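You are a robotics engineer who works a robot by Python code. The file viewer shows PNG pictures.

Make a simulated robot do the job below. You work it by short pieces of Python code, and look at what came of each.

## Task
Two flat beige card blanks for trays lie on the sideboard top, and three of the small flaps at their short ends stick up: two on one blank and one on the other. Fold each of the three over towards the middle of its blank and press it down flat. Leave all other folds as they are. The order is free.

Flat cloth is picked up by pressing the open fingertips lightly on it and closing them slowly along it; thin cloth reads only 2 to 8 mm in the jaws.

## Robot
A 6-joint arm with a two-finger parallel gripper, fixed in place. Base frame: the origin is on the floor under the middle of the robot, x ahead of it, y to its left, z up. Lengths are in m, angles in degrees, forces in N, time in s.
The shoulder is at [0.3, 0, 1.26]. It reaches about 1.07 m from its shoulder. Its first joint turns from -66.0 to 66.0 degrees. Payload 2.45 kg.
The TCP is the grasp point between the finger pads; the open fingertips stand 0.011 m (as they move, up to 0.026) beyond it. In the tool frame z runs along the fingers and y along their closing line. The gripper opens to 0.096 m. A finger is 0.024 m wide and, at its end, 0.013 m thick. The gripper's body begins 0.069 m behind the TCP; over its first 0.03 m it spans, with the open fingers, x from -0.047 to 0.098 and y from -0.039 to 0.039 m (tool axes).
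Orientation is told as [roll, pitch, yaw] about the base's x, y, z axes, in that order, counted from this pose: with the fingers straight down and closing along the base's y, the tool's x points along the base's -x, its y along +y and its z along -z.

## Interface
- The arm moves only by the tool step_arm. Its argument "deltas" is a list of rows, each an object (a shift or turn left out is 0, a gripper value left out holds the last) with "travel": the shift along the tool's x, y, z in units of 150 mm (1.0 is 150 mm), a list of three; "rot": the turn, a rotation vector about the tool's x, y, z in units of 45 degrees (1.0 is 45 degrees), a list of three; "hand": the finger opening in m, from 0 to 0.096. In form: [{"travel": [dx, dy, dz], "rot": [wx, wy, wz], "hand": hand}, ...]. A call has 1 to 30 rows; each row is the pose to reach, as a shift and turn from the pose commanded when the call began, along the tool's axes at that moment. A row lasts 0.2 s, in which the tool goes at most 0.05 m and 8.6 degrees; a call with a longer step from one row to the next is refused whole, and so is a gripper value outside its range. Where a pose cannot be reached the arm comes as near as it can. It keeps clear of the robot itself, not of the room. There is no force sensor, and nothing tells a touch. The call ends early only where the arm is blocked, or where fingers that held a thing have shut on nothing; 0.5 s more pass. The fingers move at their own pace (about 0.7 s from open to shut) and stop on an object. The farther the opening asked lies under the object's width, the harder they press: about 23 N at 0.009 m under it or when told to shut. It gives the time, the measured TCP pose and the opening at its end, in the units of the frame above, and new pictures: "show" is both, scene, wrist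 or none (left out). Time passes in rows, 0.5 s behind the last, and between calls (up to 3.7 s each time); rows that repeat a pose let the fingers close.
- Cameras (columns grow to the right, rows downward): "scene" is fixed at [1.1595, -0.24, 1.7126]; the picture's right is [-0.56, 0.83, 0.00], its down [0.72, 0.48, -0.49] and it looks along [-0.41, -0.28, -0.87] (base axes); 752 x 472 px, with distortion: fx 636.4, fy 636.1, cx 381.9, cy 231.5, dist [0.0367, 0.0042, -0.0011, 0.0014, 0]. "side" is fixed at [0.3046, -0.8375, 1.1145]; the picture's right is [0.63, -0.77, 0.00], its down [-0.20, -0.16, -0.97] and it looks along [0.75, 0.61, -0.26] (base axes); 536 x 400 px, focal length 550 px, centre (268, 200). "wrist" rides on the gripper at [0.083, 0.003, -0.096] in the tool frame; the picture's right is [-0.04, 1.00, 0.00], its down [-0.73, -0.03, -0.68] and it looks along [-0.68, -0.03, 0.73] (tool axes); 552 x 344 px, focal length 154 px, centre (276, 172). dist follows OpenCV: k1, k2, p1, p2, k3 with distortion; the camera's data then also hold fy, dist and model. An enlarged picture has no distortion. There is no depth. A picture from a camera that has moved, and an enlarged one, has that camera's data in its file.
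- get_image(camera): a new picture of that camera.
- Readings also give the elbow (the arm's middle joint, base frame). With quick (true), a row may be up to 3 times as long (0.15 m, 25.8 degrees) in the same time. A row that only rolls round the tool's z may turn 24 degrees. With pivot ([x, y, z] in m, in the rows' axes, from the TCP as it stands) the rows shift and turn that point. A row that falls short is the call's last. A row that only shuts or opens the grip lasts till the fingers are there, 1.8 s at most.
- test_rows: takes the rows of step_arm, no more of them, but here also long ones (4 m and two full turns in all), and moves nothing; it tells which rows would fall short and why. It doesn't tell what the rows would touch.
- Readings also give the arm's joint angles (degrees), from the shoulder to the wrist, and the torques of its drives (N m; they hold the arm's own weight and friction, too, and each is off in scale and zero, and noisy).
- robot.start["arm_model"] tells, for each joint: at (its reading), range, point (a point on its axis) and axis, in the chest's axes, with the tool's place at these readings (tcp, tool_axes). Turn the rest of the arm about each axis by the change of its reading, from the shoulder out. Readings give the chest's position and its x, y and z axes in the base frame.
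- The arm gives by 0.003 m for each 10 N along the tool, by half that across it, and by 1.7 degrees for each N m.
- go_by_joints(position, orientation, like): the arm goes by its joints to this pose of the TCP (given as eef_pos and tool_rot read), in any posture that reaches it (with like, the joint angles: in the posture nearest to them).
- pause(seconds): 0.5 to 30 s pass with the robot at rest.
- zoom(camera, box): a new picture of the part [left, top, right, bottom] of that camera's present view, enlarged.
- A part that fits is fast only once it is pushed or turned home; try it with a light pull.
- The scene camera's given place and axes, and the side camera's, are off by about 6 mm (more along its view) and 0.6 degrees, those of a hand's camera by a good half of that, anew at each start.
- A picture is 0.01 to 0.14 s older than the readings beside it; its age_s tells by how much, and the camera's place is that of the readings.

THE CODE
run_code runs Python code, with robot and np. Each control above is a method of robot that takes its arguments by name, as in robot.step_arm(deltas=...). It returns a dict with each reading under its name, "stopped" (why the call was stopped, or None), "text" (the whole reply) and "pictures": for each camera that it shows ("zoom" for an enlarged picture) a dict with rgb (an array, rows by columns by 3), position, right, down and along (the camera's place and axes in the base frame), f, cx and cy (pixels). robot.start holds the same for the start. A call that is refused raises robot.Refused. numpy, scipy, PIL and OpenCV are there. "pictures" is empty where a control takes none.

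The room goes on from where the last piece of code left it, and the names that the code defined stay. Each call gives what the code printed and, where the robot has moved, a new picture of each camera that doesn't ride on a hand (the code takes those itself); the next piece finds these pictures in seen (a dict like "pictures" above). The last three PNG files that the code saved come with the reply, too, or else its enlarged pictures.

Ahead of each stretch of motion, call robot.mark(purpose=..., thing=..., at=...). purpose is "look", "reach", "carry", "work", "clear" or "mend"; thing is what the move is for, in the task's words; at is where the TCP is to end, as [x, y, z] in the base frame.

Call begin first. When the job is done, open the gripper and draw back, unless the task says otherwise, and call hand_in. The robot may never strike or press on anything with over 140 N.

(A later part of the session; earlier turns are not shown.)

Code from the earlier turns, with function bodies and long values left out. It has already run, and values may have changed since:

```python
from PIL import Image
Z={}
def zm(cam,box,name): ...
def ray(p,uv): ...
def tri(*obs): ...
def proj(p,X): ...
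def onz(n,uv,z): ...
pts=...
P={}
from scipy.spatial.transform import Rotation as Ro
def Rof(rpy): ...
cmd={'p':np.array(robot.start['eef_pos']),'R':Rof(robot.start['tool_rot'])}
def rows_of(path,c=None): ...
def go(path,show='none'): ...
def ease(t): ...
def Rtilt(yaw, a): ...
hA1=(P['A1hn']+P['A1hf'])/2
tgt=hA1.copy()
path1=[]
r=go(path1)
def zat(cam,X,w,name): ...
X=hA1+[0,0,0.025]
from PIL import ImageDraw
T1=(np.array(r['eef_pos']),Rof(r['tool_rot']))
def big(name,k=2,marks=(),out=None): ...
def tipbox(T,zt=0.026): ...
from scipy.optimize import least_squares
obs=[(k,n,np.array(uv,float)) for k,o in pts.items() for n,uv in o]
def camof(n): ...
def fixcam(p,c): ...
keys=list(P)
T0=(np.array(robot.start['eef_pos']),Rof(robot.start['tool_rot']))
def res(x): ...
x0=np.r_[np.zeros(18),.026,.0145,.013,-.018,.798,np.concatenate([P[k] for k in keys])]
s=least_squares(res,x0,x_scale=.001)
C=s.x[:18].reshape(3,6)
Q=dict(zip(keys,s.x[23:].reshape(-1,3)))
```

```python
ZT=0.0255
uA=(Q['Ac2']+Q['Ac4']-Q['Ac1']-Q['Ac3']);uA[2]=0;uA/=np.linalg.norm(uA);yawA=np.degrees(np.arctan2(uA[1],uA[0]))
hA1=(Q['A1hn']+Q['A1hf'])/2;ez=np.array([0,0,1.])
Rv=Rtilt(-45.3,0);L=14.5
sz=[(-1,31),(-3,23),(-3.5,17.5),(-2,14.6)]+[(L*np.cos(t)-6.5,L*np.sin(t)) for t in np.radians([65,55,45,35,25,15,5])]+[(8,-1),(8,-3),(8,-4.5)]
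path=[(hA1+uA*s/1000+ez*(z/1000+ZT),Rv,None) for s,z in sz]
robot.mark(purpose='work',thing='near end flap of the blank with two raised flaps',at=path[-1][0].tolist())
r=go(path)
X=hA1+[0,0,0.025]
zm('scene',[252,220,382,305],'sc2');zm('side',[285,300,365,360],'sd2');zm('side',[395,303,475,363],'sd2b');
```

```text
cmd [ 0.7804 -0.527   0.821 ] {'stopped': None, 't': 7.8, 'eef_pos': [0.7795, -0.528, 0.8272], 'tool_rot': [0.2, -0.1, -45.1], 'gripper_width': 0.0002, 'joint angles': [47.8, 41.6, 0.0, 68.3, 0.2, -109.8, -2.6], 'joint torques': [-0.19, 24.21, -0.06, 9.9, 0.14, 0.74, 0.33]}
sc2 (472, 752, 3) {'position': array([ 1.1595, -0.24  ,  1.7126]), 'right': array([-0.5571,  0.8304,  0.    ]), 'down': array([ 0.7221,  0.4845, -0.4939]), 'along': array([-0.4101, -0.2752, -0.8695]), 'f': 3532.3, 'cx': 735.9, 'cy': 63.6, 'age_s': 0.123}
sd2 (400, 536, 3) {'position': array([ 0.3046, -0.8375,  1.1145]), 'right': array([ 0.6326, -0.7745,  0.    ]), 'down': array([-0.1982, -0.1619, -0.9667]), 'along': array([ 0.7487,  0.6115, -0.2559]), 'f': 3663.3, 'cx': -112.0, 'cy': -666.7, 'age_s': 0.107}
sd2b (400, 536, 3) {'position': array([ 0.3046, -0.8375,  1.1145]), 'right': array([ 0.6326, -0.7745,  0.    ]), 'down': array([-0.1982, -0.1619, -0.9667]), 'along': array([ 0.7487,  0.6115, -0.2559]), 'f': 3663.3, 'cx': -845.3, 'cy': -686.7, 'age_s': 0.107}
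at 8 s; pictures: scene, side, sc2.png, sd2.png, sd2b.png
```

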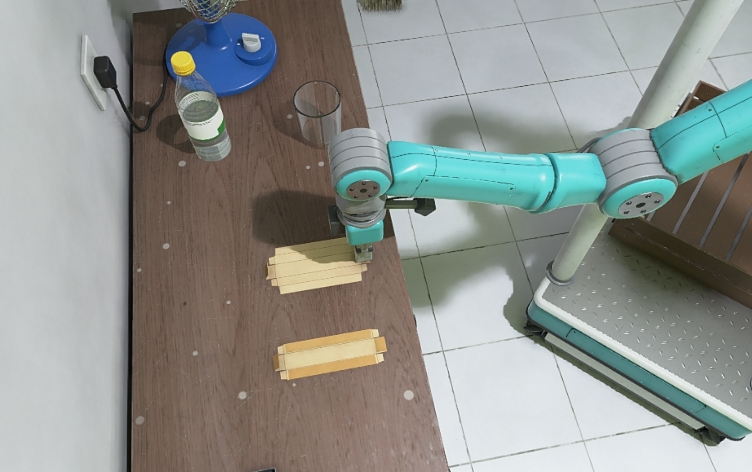

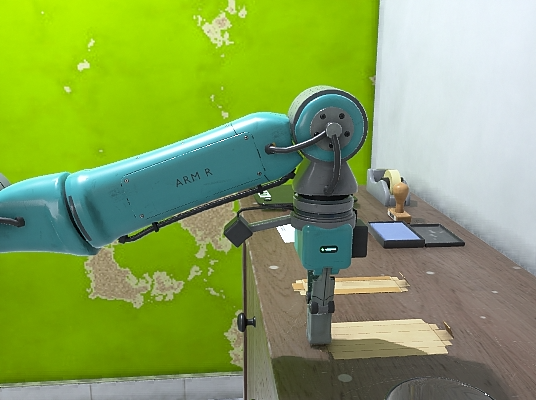

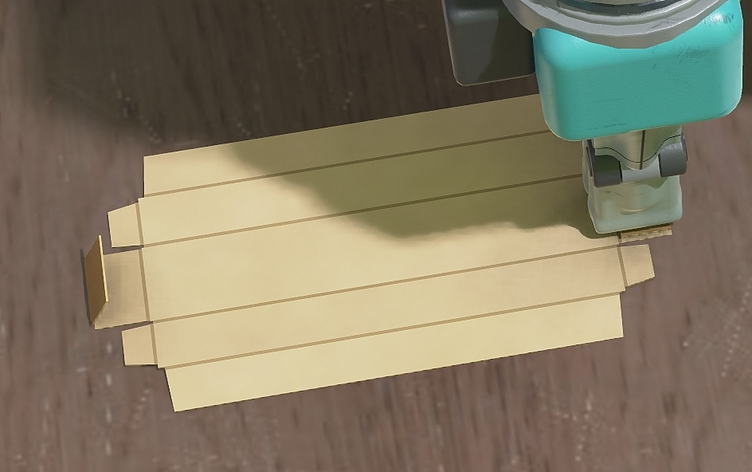

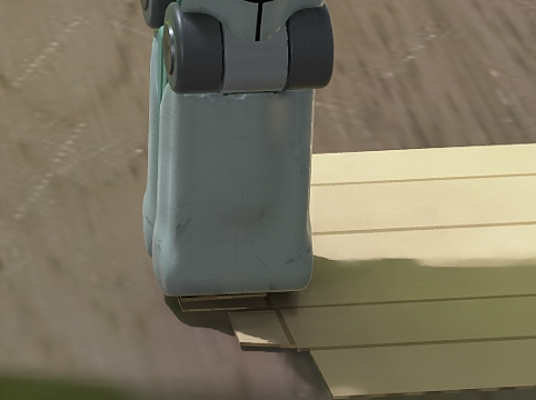

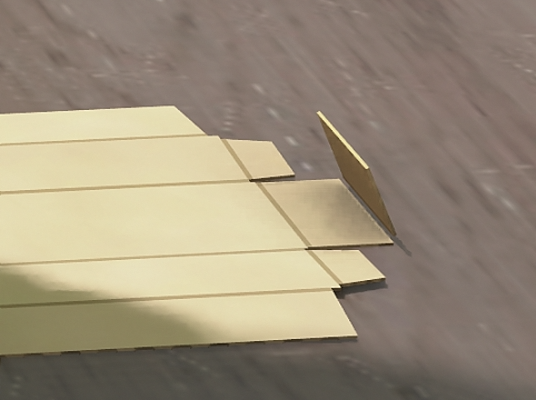

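```python
p0=cmd['p'].copy()
path=[(p0+ez*z/1000+uA*s/1000,Rv,None) for s,z in[(0,5),(0,13),(3,23),(9,31)]]
robot.mark(purpose='clear',thing='near end flap of the blank with two raised flaps',at=path[-1][0].tolist())
r=go(path)
zm('scene',[252,220,382,305],'sc3');zm('side',[285,300,365,360],'sd3');zm('side',[395,303,475,363],'sd3b');
```

```text
cmd [ 0.7868 -0.5334  0.852 ] {'stopped': None, 't': 9.1, 'eef_pos': [0.7848, -0.5335, 0.8519], 'tool_rot': [0.2, 0.1, -45.1], 'gripper_width': 0.0002, 'joint angles': [47.8, 43.9, 0.0, 67.9, 0.3, -111.9, -2.6], 'joint torques': [-0.31, 32.46, 0.29, 14.13, 0.11, -0.27, 0.35]}
sc3 (472, 752, 3) {'position': array([ 1.1595, -0.24  ,  1.7126]), 'right': array([-0.5571,  0.8304,  0.    ]), 'down': array([ 0.7221,  0.4845, -0.4939]), 'along': array([-0.4101, -0.2752, -0.8695]), 'f': 3532.3, 'cx': 735.9, 'cy': 63.6, 'age_s': 0.135}
sd3 (400, 536, 3) {'position': array([ 0.3046, -0.8375,  1.1145]), 'right': array([ 0.6326, -0.7745,  0.    ]), 'down': array([-0.1982, -0.1619, -0.9667]), 'along': array([ 0.7487,  0.6115, -0.2559]), 'f': 3663.3, 'cx': -112.0, 'cy': -666.7, 'age_s': 0.119}
sd3b (400, 536, 3) {'position': array([ 0.3046, -0.8375,  1.1145]), 'right': array([ 0.6326, -0.7745,  0.    ]), 'down': array([-0.1982, -0.1619, -0.9667]), 'along': array([ 0.7487,  0.6115, -0.2559]), 'f': 3663.3, 'cx': -845.3, 'cy': -686.7, 'age_s': 0.119}
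at 9 s; pictures: scene, side, sc3.png, sd3.png, sd3b.png
```

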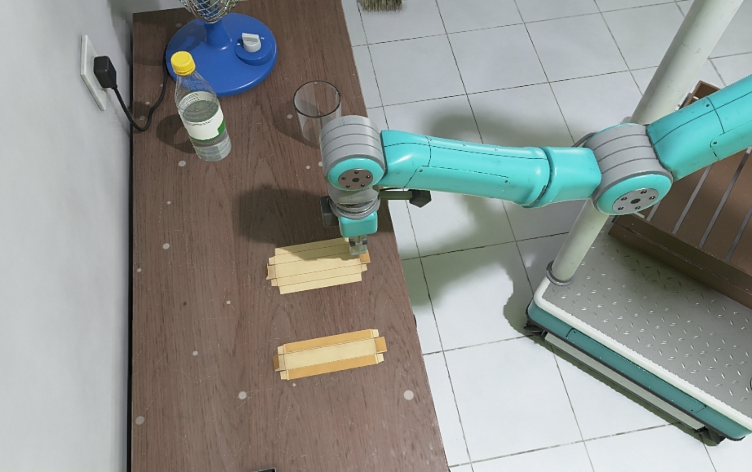

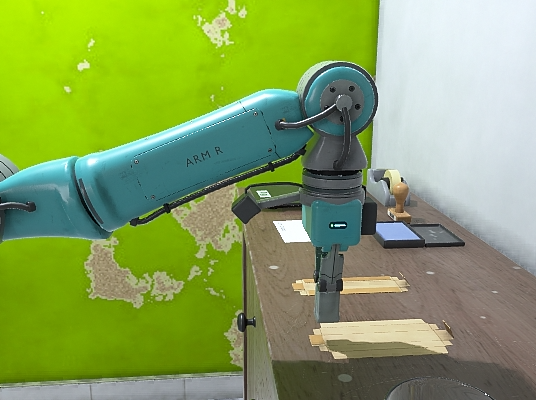

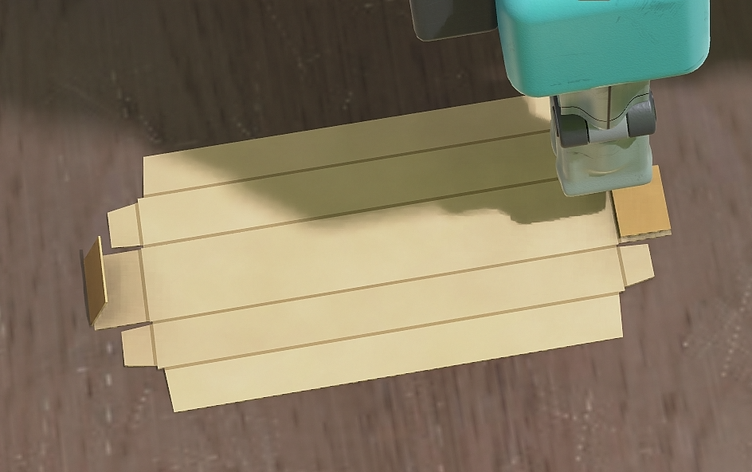

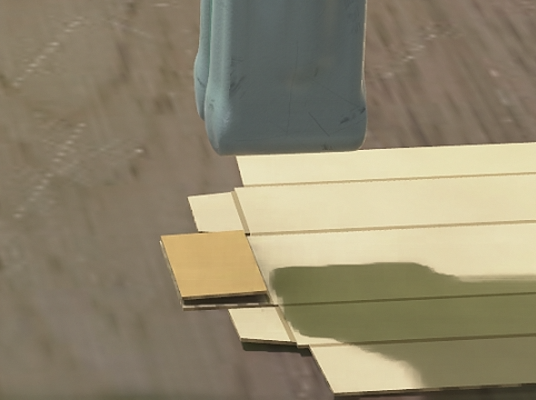

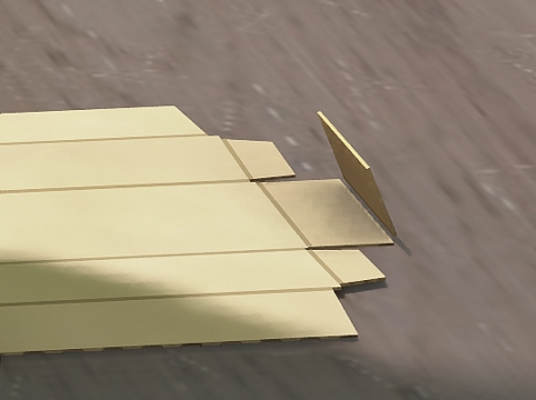

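```python
def F(n): return fixcam(Z[n],C[camof(n)])
def tri2(a,ua,b,ub): 
    x,rr=tri((F(a),ua),(F(b),ub));return x
tn=tri2('sc3',(100,236),'sd3b',(369,167));tf=tri2('sc3',(106,301),'sd3b',(319,112))
hn=tri2('sc3',(84,259),'sd3b',(396,234));hf=tri2('sc3',(95,329),'sd3b',(342,178))
tA2=(tn+tf)/2;hA2=(hn+hf)/2;print(tA2,hA2)
cmd['p']=cmd['p']+np.array([-0.0013,-0.0004,0])  # steady offset between my book-keeping and the readings
K=np.array([0.005,0,ZT]);aA=16.5;RA=Rtilt(-45.3,aA)
k0=cmd['p']+cmd['R']@K;k1=tA2+uA*0.003+ez*0.011
N=9;path=[]
for i in range(1,N+1):
    s=ease(i/N);R=Rtilt(-45.3,aA*s);k=k0+(k1-k0)*s+ez*0.006*np.sin(np.pi*s)
    path.append((k-R@K,R,None))
t=robot.test_rows(deltas=rows_of(path+[(tA2+uA*0.003-RA@K,RA,None),(hA2-ez*0.005-RA@K,RA,None)]))['text'];print(t)
if t.startswith('every'):
    robot.mark(purpose='reach',thing='far end flap of the blank with two raised flaps',at=path[-1][0].tolist())
    r=go(path)
    T=(np.array(r['eef_pos']),Rof(r['tool_rot']))
    zat('scene',tA2,126,'sc4');zm('side',[395,290,475,350],'sd4');zat('wrist',tA2,110,'w4')
    for n in('sc4','sd4','w4'):
        Z['_']=F(n);big('_',2,[tn,tf,hn,hf,T[0]+T[1]@K]+tipbox(T,ZT),out=n)
```

```text
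[ 0.8873 -0.6339  0.8134] [ 0.8918 -0.6378  0.8   ]
every row is in reach
cmd [ 0.8877 -0.6343  0.8502] {'stopped': None, 't': 11.4, 'eef_pos': [0.8884, -0.633, 0.852], 'tool_rot': [0.1, -16.1, -45.0], 'gripper_width': 0.0002, 'joint angles': [47.4, 59.3, 0.0, 36.6, 0.8, -79.5, -2.3], 'joint torques': [-0.44, 39.05, 0.75, 14.7, -0.04, 0.29, 0.31]}
sc4 (472, 752, 3) {'position': array([ 1.1595, -0.24  ,  1.7126]), 'right': array([-0.5571,  0.8304,  0.    ]), 'down': array([ 0.7221,  0.4845, -0.4939]), 'along': array([-0.4101, -0.2752, -0.8695]), 'f': 3797.8, 'cx': 1043.0, 'cy': 20.8, 'age_s': 0.126}
sd4 (400, 536, 3) {'position': array([ 0.3046, -0.8375,  1.1145]), 'right': array([ 0.6326, -0.7745,  0.    ]), 'down': array([-0.1982, -0.1619, -0.9667]), 'along': array([ 0.7487,  0.6115, -0.2559]), 'f': 3663.3, 'cx': -845.3, 'cy': -600.0, 'age_s': 0.11}
w4 (344, 552, 3) {'position': array([ 0.8137, -0.5561,  0.9223]), 'right': array([0.7343, 0.6787, 0.0128]), 'down': array([ 0.3425, -0.3868,  0.8563]), 'along': array([ 0.586 , -0.6244, -0.5165]), 'f': 765.1, 'cx': 276.0, 'cy': 368.9, 'age_s': 0.111}
at 11 s; pictures: scene, side, sc4.png, sd4.png, w4.png
```

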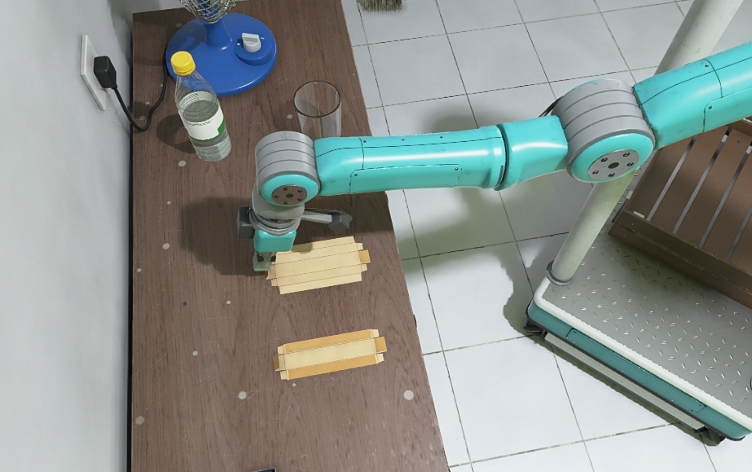

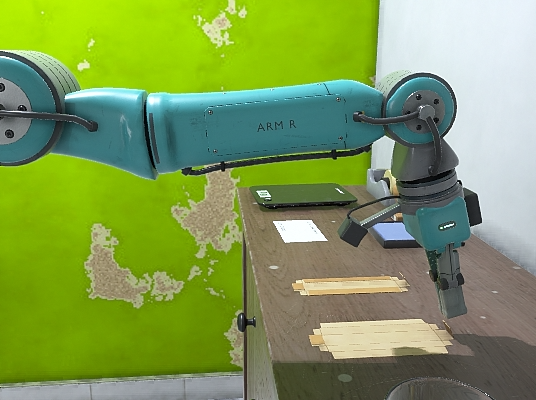

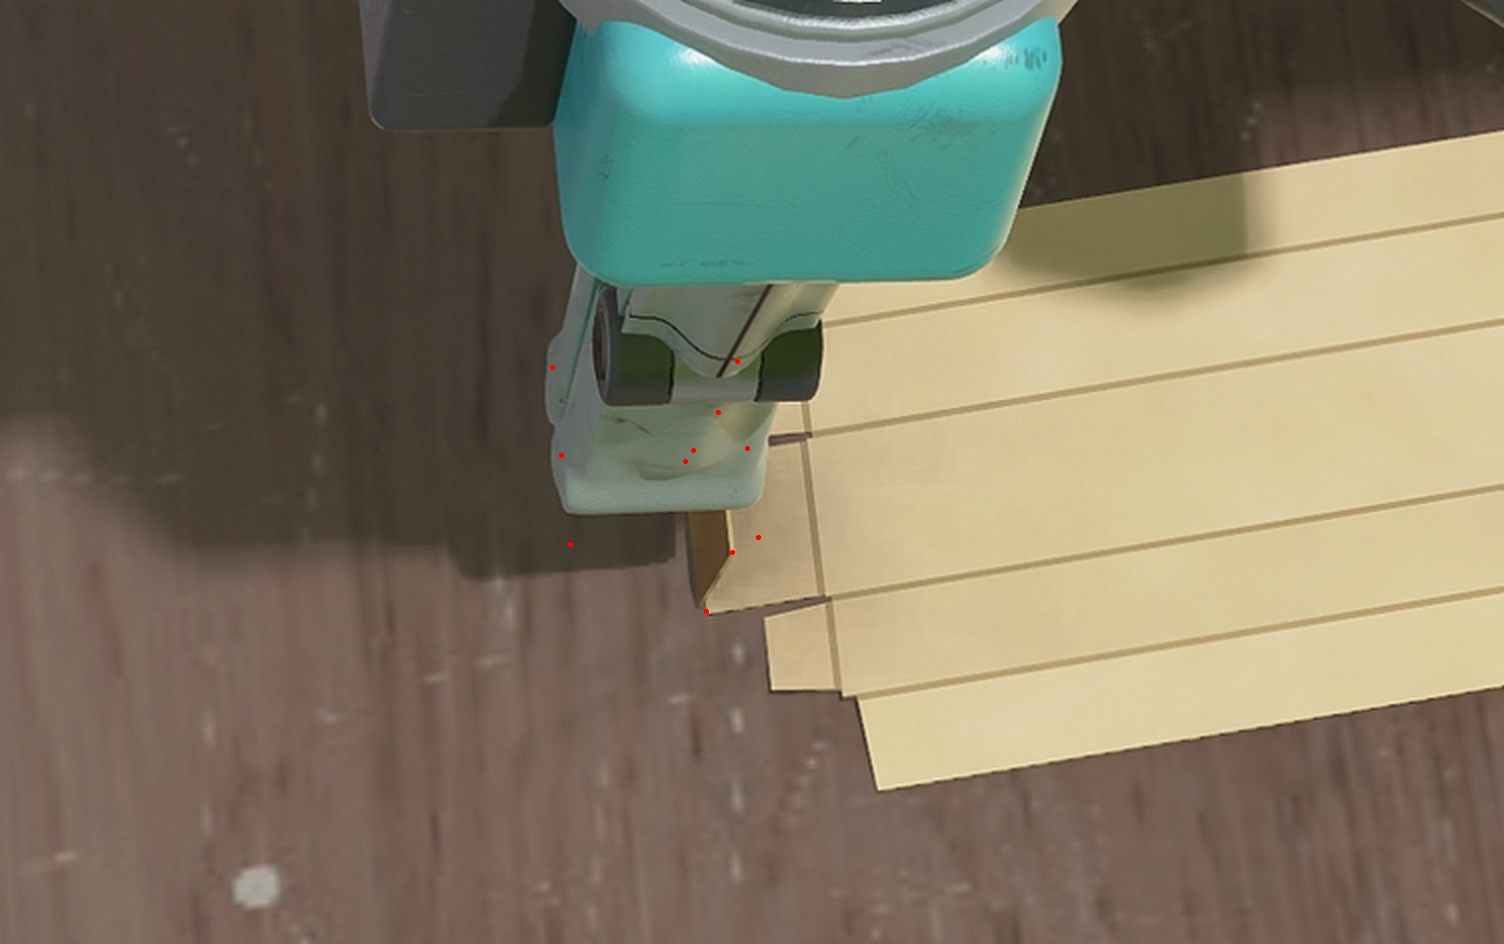

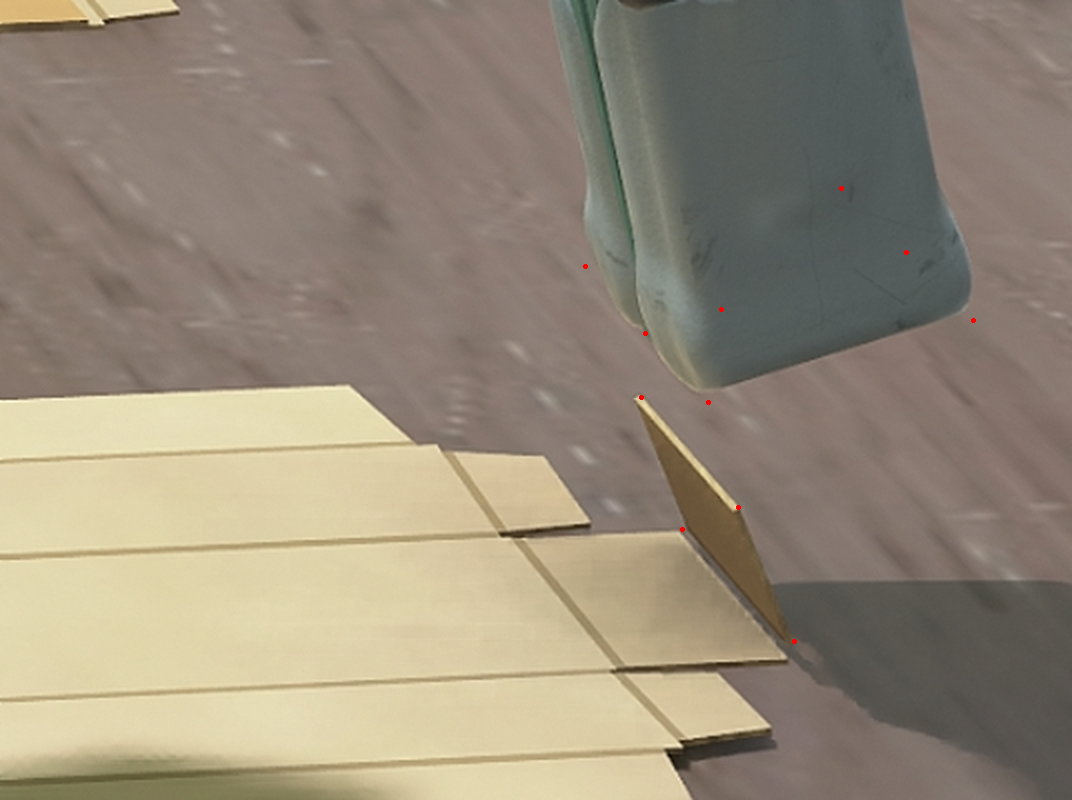

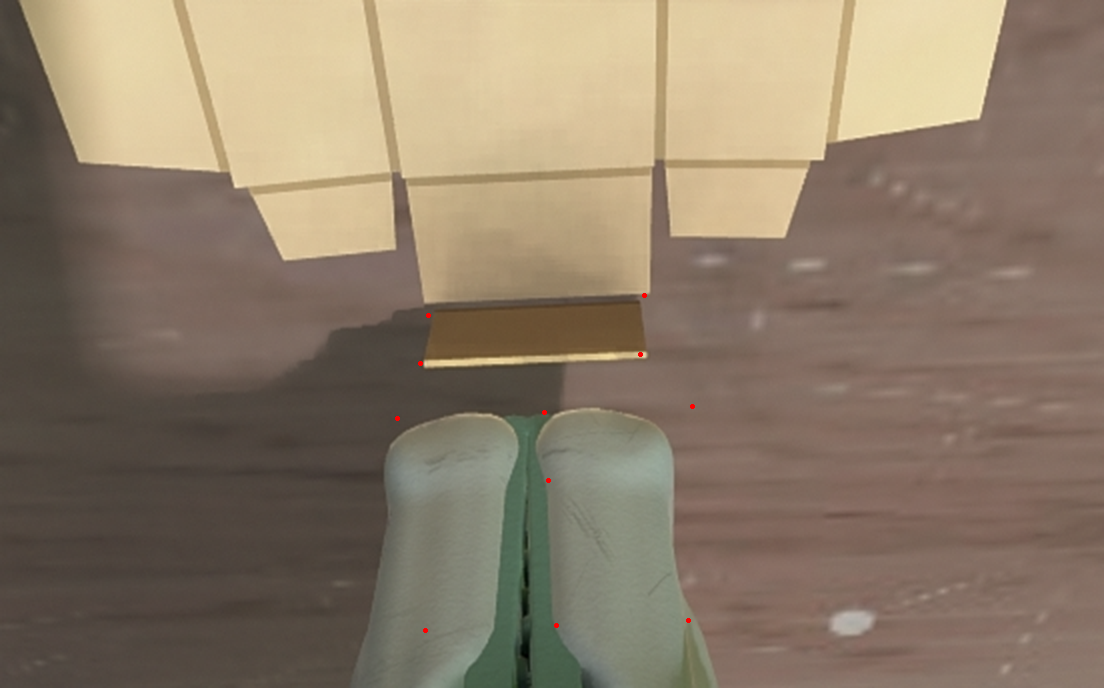

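```python
def arcpath(tip,hinge,inw,R,ths,endz):
    h=hinge.copy();h[2]=0.8006
    s0=(tip-h)@inw;z0=tip[2]-h[2];Lf=np.hypot(s0,z0);h=tip-inw*s0-ez*z0
    ks=[tip-inw*0.0032+ez*0.005,tip-inw*0.0016+ez*0.0016,tip]
    ks+=[h+inw*Lf*np.cos(t)+ez*Lf*np.sin(t) for t in np.radians(ths)]
    ks+=[h+inw*Lf+ez*z for z in endz]
    return [(k-R@K,R,None) for k in ks]
path=arcpath(tA2,hA2,-uA,RA,[55,45,35,25,15,6],[-0.0005,-0.002])
robot.mark(purpose='work',thing='far end flap of the blank with two raised flaps',at=path[-1][0].tolist())
r=go(path)
zat('scene',tA2,126,'sc5');zm('side',[395,300,475,360],'sd5');zat('wrist',hA2-uA*0.012,110,'w5');big('sd5');big('w5')
```

```text
cmd [ 0.8799 -0.6264  0.8245] {'stopped': None, 't': 13.8, 'eef_pos': [0.8808, -0.6253, 0.8286], 'tool_rot': [0.0, -16.3, -45.0], 'gripper_width': 0.0002, 'joint angles': [47.4, 56.1, 0.0, 39.3, 0.7, -79.0, -2.3], 'joint torques': [-1.16, 34.24, 0.05, 13.43, 0.37, -0.32, 0.19]}
sc5 (472, 752, 3) {'position': array([ 1.1595, -0.24  ,  1.7126]), 'right': array([-0.5571,  0.8304,  0.    ]), 'down': array([ 0.7221,  0.4845, -0.4939]), 'along': array([-0.4101, -0.2752, -0.8695]), 'f': 3797.8, 'cx': 1043.0, 'cy': 20.8, 'age_s': 0.132}
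sd5 (400, 536, 3) {'position': array([ 0.3046, -0.8375,  1.1145]), 'right': array([ 0.6326, -0.7745,  0.    ]), 'down': array([-0.1982, -0.1619, -0.9667]), 'along': array([ 0.7487,  0.6115, -0.2559]), 'f': 3663.3, 'cx': -845.3, 'cy': -666.7, 'age_s': 0.117}
w5 (344, 552, 3) {'position': array([ 0.808 , -0.549 ,  0.8972]), 'right': array([0.7345, 0.6786, 0.0119]), 'down': array([ 0.3392, -0.3823,  0.8595]), 'along': array([ 0.5878, -0.6273, -0.511 ]), 'f': 770.1, 'cx': 276.0, 'cy': 317.5, 'age_s': 0.118}
at 14 s; pictures: scene, side, sc5.png, sd5.png, w5.png
```

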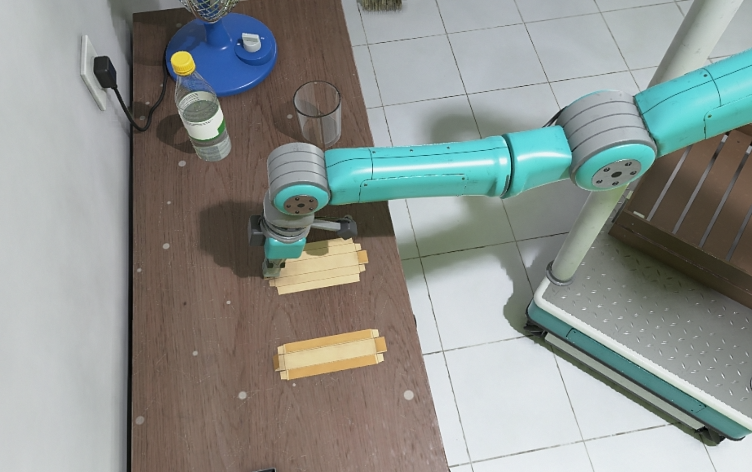

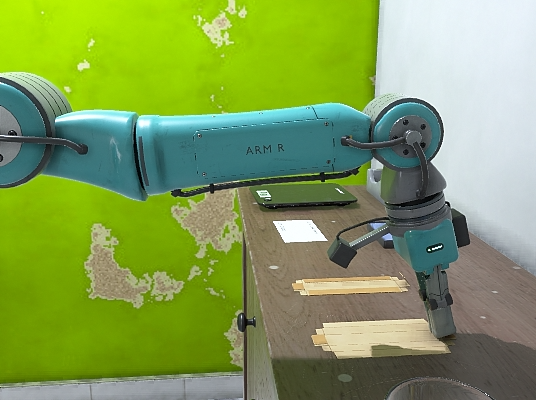

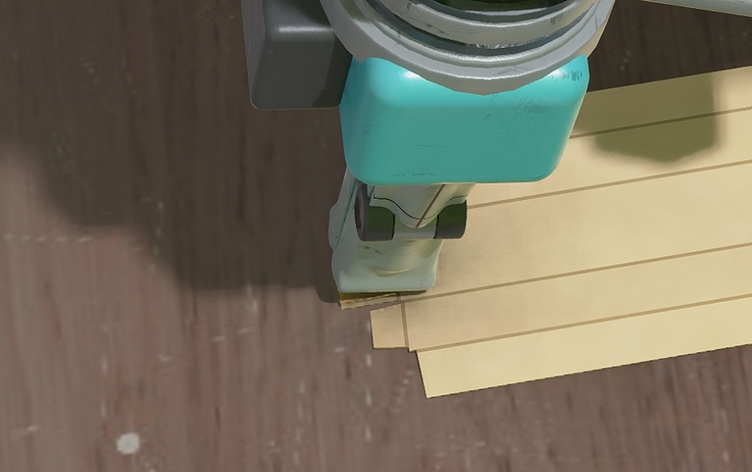

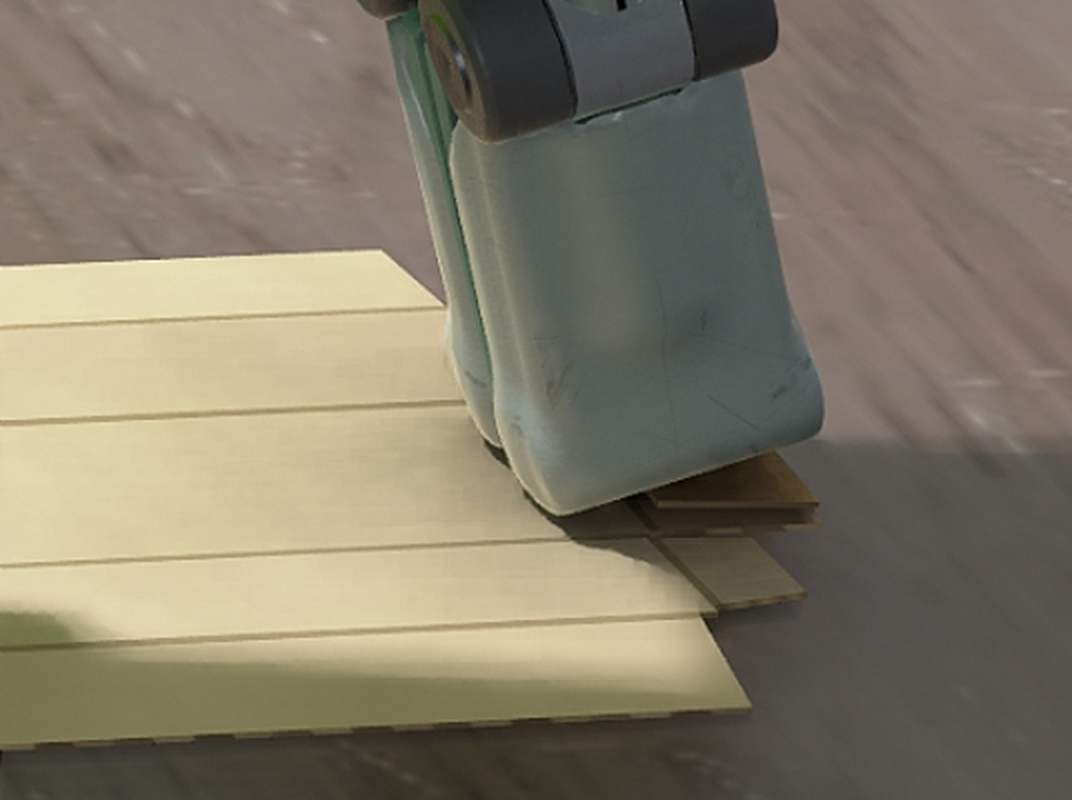

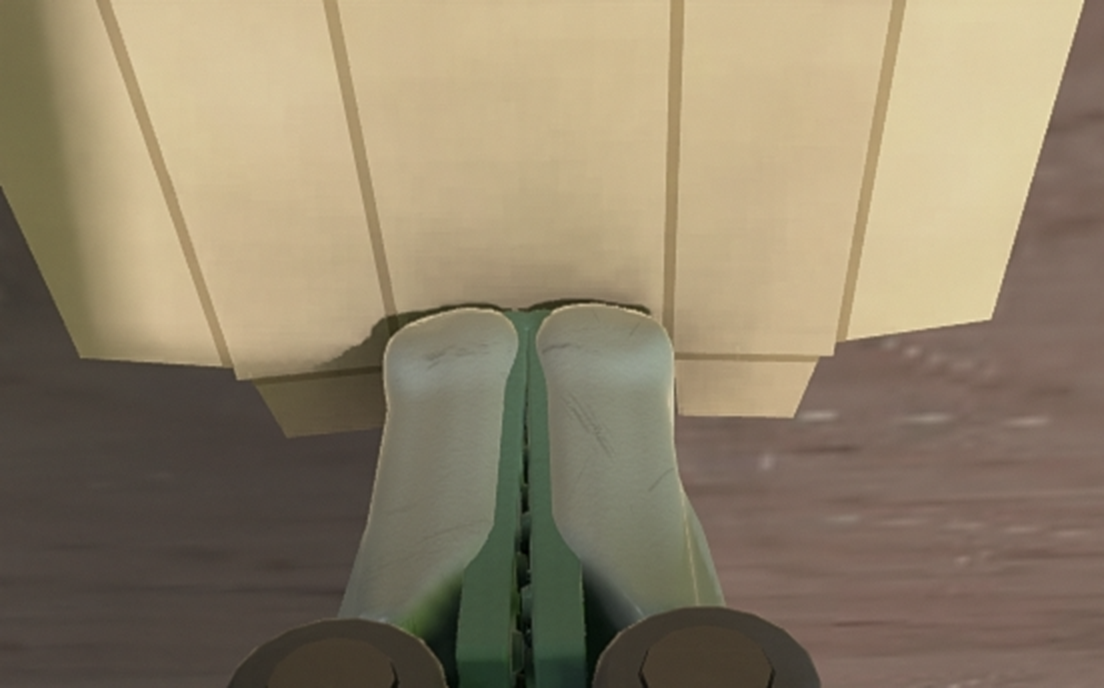

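```python
pA=cmd['p'].copy()
path=[(pA+ez*z/1000+uA*s/1000,RA,None) for s,z in[(0,4),(0.5,9),(3,12)]]
robot.mark(purpose='work',thing='far end flap of the blank with two raised flaps',at=(pA+uA*0.0155).tolist())
r=go(path)
zm('side',[395,300,475,360],'sd6');zat('wrist',hA2-uA*0.012,110,'w6');big('sd6');big('w6')
```

```text
cmd [ 0.882  -0.6285  0.8365] {'stopped': None, 't': 14.9, 'eef_pos': [0.8811, -0.6278, 0.838], 'tool_rot': [0.1, -16.2, -45.0], 'gripper_width': 0.0002, 'joint angles': [47.4, 56.8, 0.0, 39.4, 0.8, -79.8, -2.3], 'joint torques': [-0.17, 36.58, -0.33, 14.5, 0.12, 0.18, 0.19]}
sd6 (400, 536, 3) {'position': array([ 0.3046, -0.8375,  1.1145]), 'right': array([ 0.6326, -0.7745,  0.    ]), 'down': array([-0.1982, -0.1619, -0.9667]), 'along': array([ 0.7487,  0.6115, -0.2559]), 'f': 3663.3, 'cx': -845.3, 'cy': -666.7, 'age_s': 0.129}
w6 (344, 552, 3) {'position': array([ 0.8084, -0.5506,  0.908 ]), 'right': array([0.7349, 0.6781, 0.0114]), 'down': array([ 0.3422, -0.3853,  0.857 ]), 'along': array([ 0.5856, -0.6258, -0.5152]), 'f': 765.1, 'cx': 276.0, 'cy': 359.0, 'age_s': 0.13}
at 15 s; pictures: scene, side, sd6.png, w6.png
```

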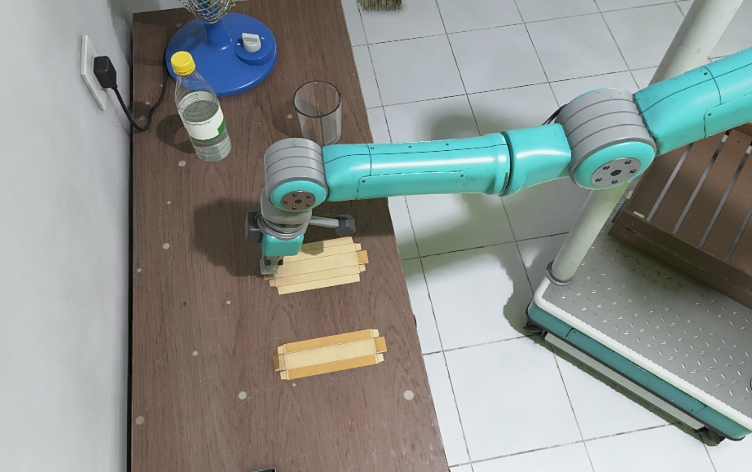

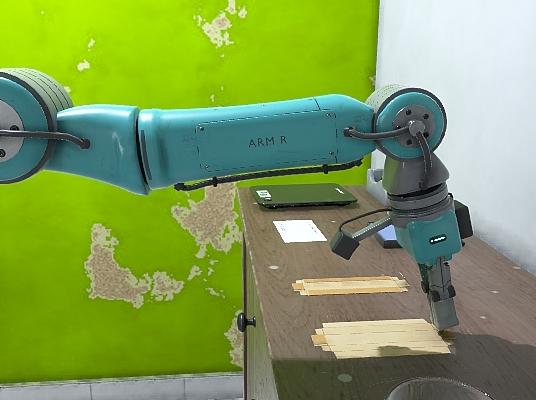

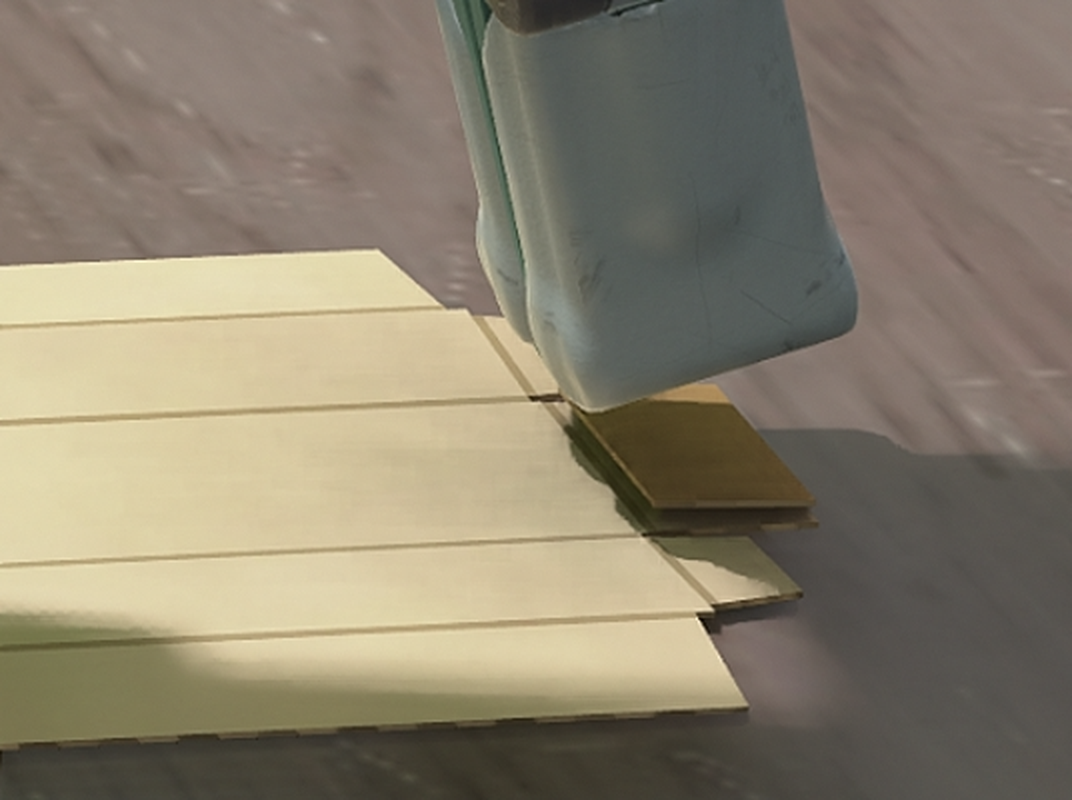

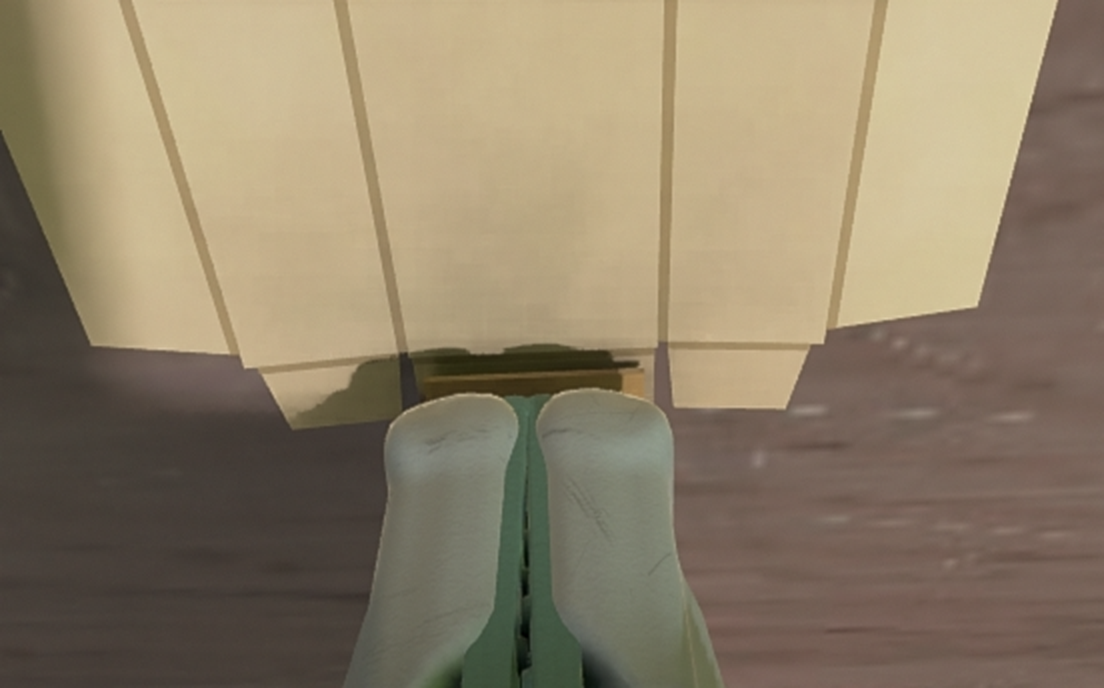

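```python
path=[(pA+ez*z/1000+uA*s/1000,RA,None) for s,z in[(8,12),(13,10),(14.5,6.5),(14.5,3),(14.5,0)]]
t=robot.test_rows(deltas=rows_of(path))['text'];print(t)
if t.startswith('every'):
    robot.mark(purpose='work',thing='far end flap of the blank with two raised flaps',at=path[-1][0].tolist())
    r=go(path)
    zm('side',[395,300,475,360],'sd7');zm('side',[285,300,365,360],'sd7a');big('sd7');big('sd7a')
```

```text
every row is in reach
cmd [ 0.8901 -0.6366  0.8245] {'stopped': None, 't': 16.1, 'eef_pos': [0.8905, -0.6375, 0.8292], 'tool_rot': [0.0, -16.3, -45.0], 'gripper_width': 0.0002, 'joint angles': [47.4, 61.0, 0.0, 29.7, 0.8, -74.3, -2.4], 'joint torques': [-0.62, 34.8, -0.55, 12.45, 0.2, 0.35, 0.37]}
sd7 (400, 536, 3) {'position': array([ 0.3046, -0.8375,  1.1145]), 'right': array([ 0.6326, -0.7745,  0.    ]), 'down': array([-0.1982, -0.1619, -0.9667]), 'along': array([ 0.7487,  0.6115, -0.2559]), 'f': 3663.3, 'cx': -845.3, 'cy': -666.7, 'age_s': 0.107}
sd7a (400, 536, 3) {'position': array([ 0.3046, -0.8375,  1.1145]), 'right': array([ 0.6326, -0.7745,  0.    ]), 'down': array([-0.1982, -0.1619, -0.9667]), 'along': array([ 0.7487,  0.6115, -0.2559]), 'f': 3663.3, 'cx': -112.0, 'cy': -666.7, 'age_s': 0.107}
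at 16 s; pictures: scene, side, sd7.png, sd7a.png
```

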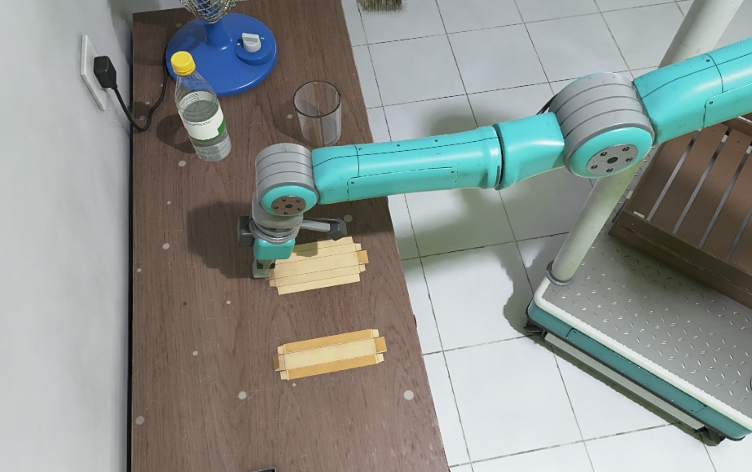

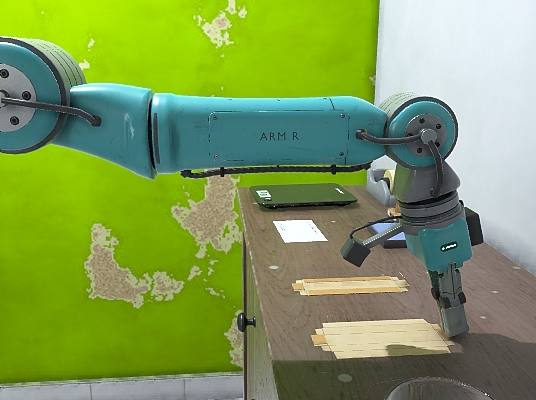

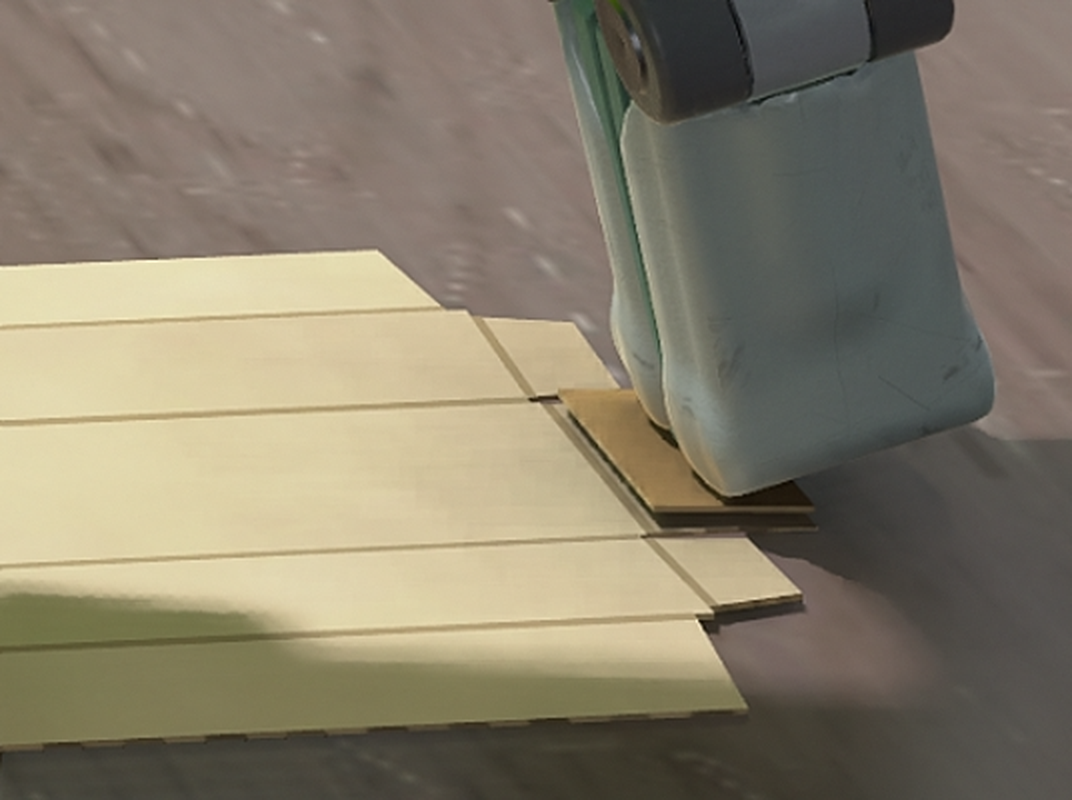

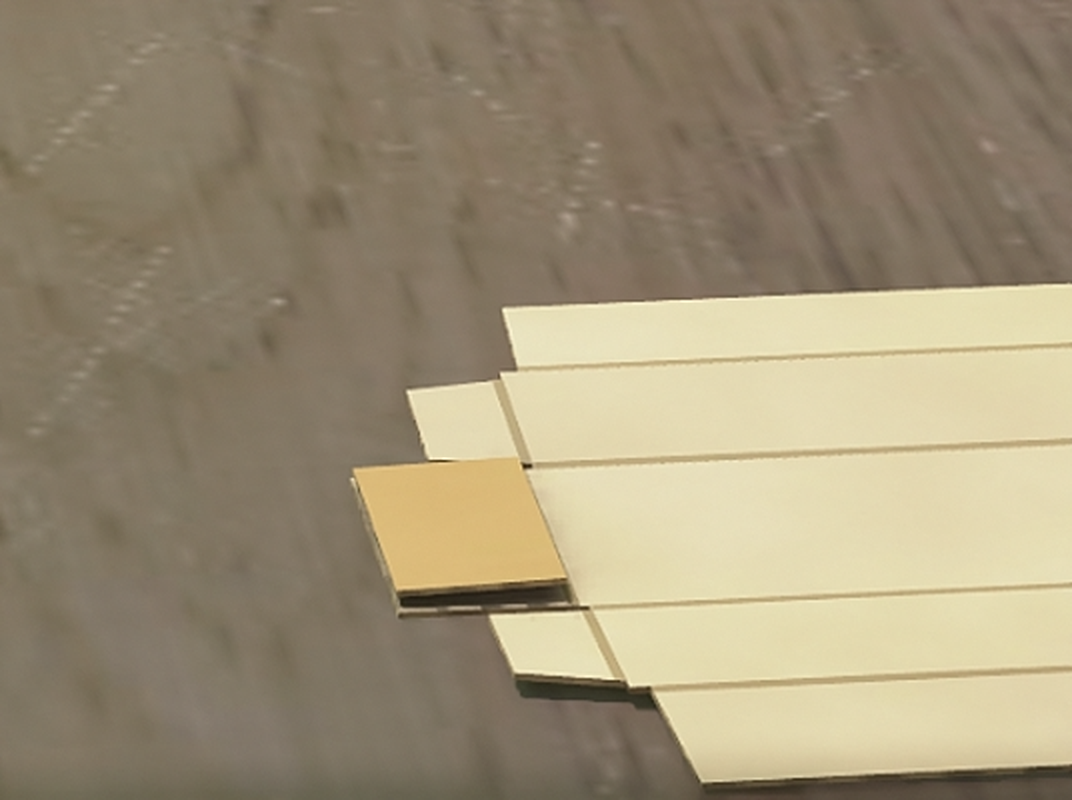

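```python
tB=(Q['B2tn']+Q['B2tf'])/2;hB=(Q['B2hn']+Q['B2hf'])/2
uB=(Q['B2hn']+Q['B2hf']-Q['B1hn']-Q['B1hf']);uB[2]=0;uB/=np.linalg.norm(uB)
tBc=tB+uB*0.001-ez*0.0007;hBc=hB+uB*0.001
aB=20.;RB=Rtilt(-45.3,aB)
k0=cmd['p']+cmd['R']@K;k1=tBc+uB*0.003+ez*0.011
path=[(k0+ez*z-RA@K,RA,None) for z in(0.005,0.013)]
ka=k0+ez*0.019;N=8
for i in range(1,N+1):
    s=ease(i/N);R=Rtilt(-45.3,aA+(aB-aA)*s);k=ka+(k1-ka)*s+ez*0.014*np.sin(np.pi*i/N)
    path.append((k-R@K,R,None))
fold=arcpath(tBc,hBc,-uB,RB,[43,33,23,13,6],[0.0005])
pB=fold[-1][0]
t=robot.test_rows(deltas=rows_of(path+fold+[(pB+uB*0.016-ez*0.004,RB,None)]))['text'];print(t)
if t.startswith('every'):
    robot.mark(purpose='reach',thing='raised end flap of the other blank',at=path[-1][0].tolist())
    r=go(path)
    T=(cmd['p'],cmd['R'])
    zm('side',[395,300,475,360],'sd8a');zm('side',[350,245,430,305],'sd8');zat('wrist',tB,110,'w8')
    for n in('sd8','w8'):
        Z['_']=F(n);big('_',2,[Q[k] for k in('B2tn','B2tf','B2hn','B2hf')]+[T[0]+T[1]@K]+tipbox(T,ZT),out=n)
```

```text
every row is in reach
cmd [ 0.9933 -0.5267  0.8487] {'stopped': None, 't': 18.6, 'eef_pos': [0.9945, -0.5268, 0.851], 'tool_rot': [-0.1, -20.0, -45.2], 'gripper_width': 0.0002, 'joint angles': [36.4, 57.5, 0.0, 39.1, -3.1, -76.7, 9.0], 'joint torques': [1.5, 38.69, -0.84, 14.44, -0.08, 0.3, 0.3]}
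sd8a (400, 536, 3) {'position': array([ 0.3046, -0.8375,  1.1145]), 'right': array([ 0.6326, -0.7745,  0.    ]), 'down': array([-0.1982, -0.1619, -0.9667]), 'along': array([ 0.7487,  0.6115, -0.2559]), 'f': 3663.3, 'cx': -845.3, 'cy': -666.7, 'age_s': 0.114}
sd8 (400, 536, 3) {'position': array([ 0.3046, -0.8375,  1.1145]), 'right': array([ 0.6326, -0.7745,  0.    ]), 'down': array([-0.1982, -0.1619, -0.9667]), 'along': array([ 0.7487,  0.6115, -0.2559]), 'f': 3663.3, 'cx': -545.3, 'cy': -300.0, 'age_s': 0.114}
w8 (344, 552, 3) {'position': array([ 0.9197, -0.4475,  0.9119]), 'right': array([0.7355, 0.6774, 0.0124]), 'down': array([ 0.3012, -0.3433,  0.8896]), 'along': array([ 0.6069, -0.6505, -0.4565]), 'f': 770.1, 'cx': 281.0, 'cy': 382.8, 'age_s': 0.116}
at 19 s; pictures: scene, side, sd8a.png, sd8.png, w8.png
```

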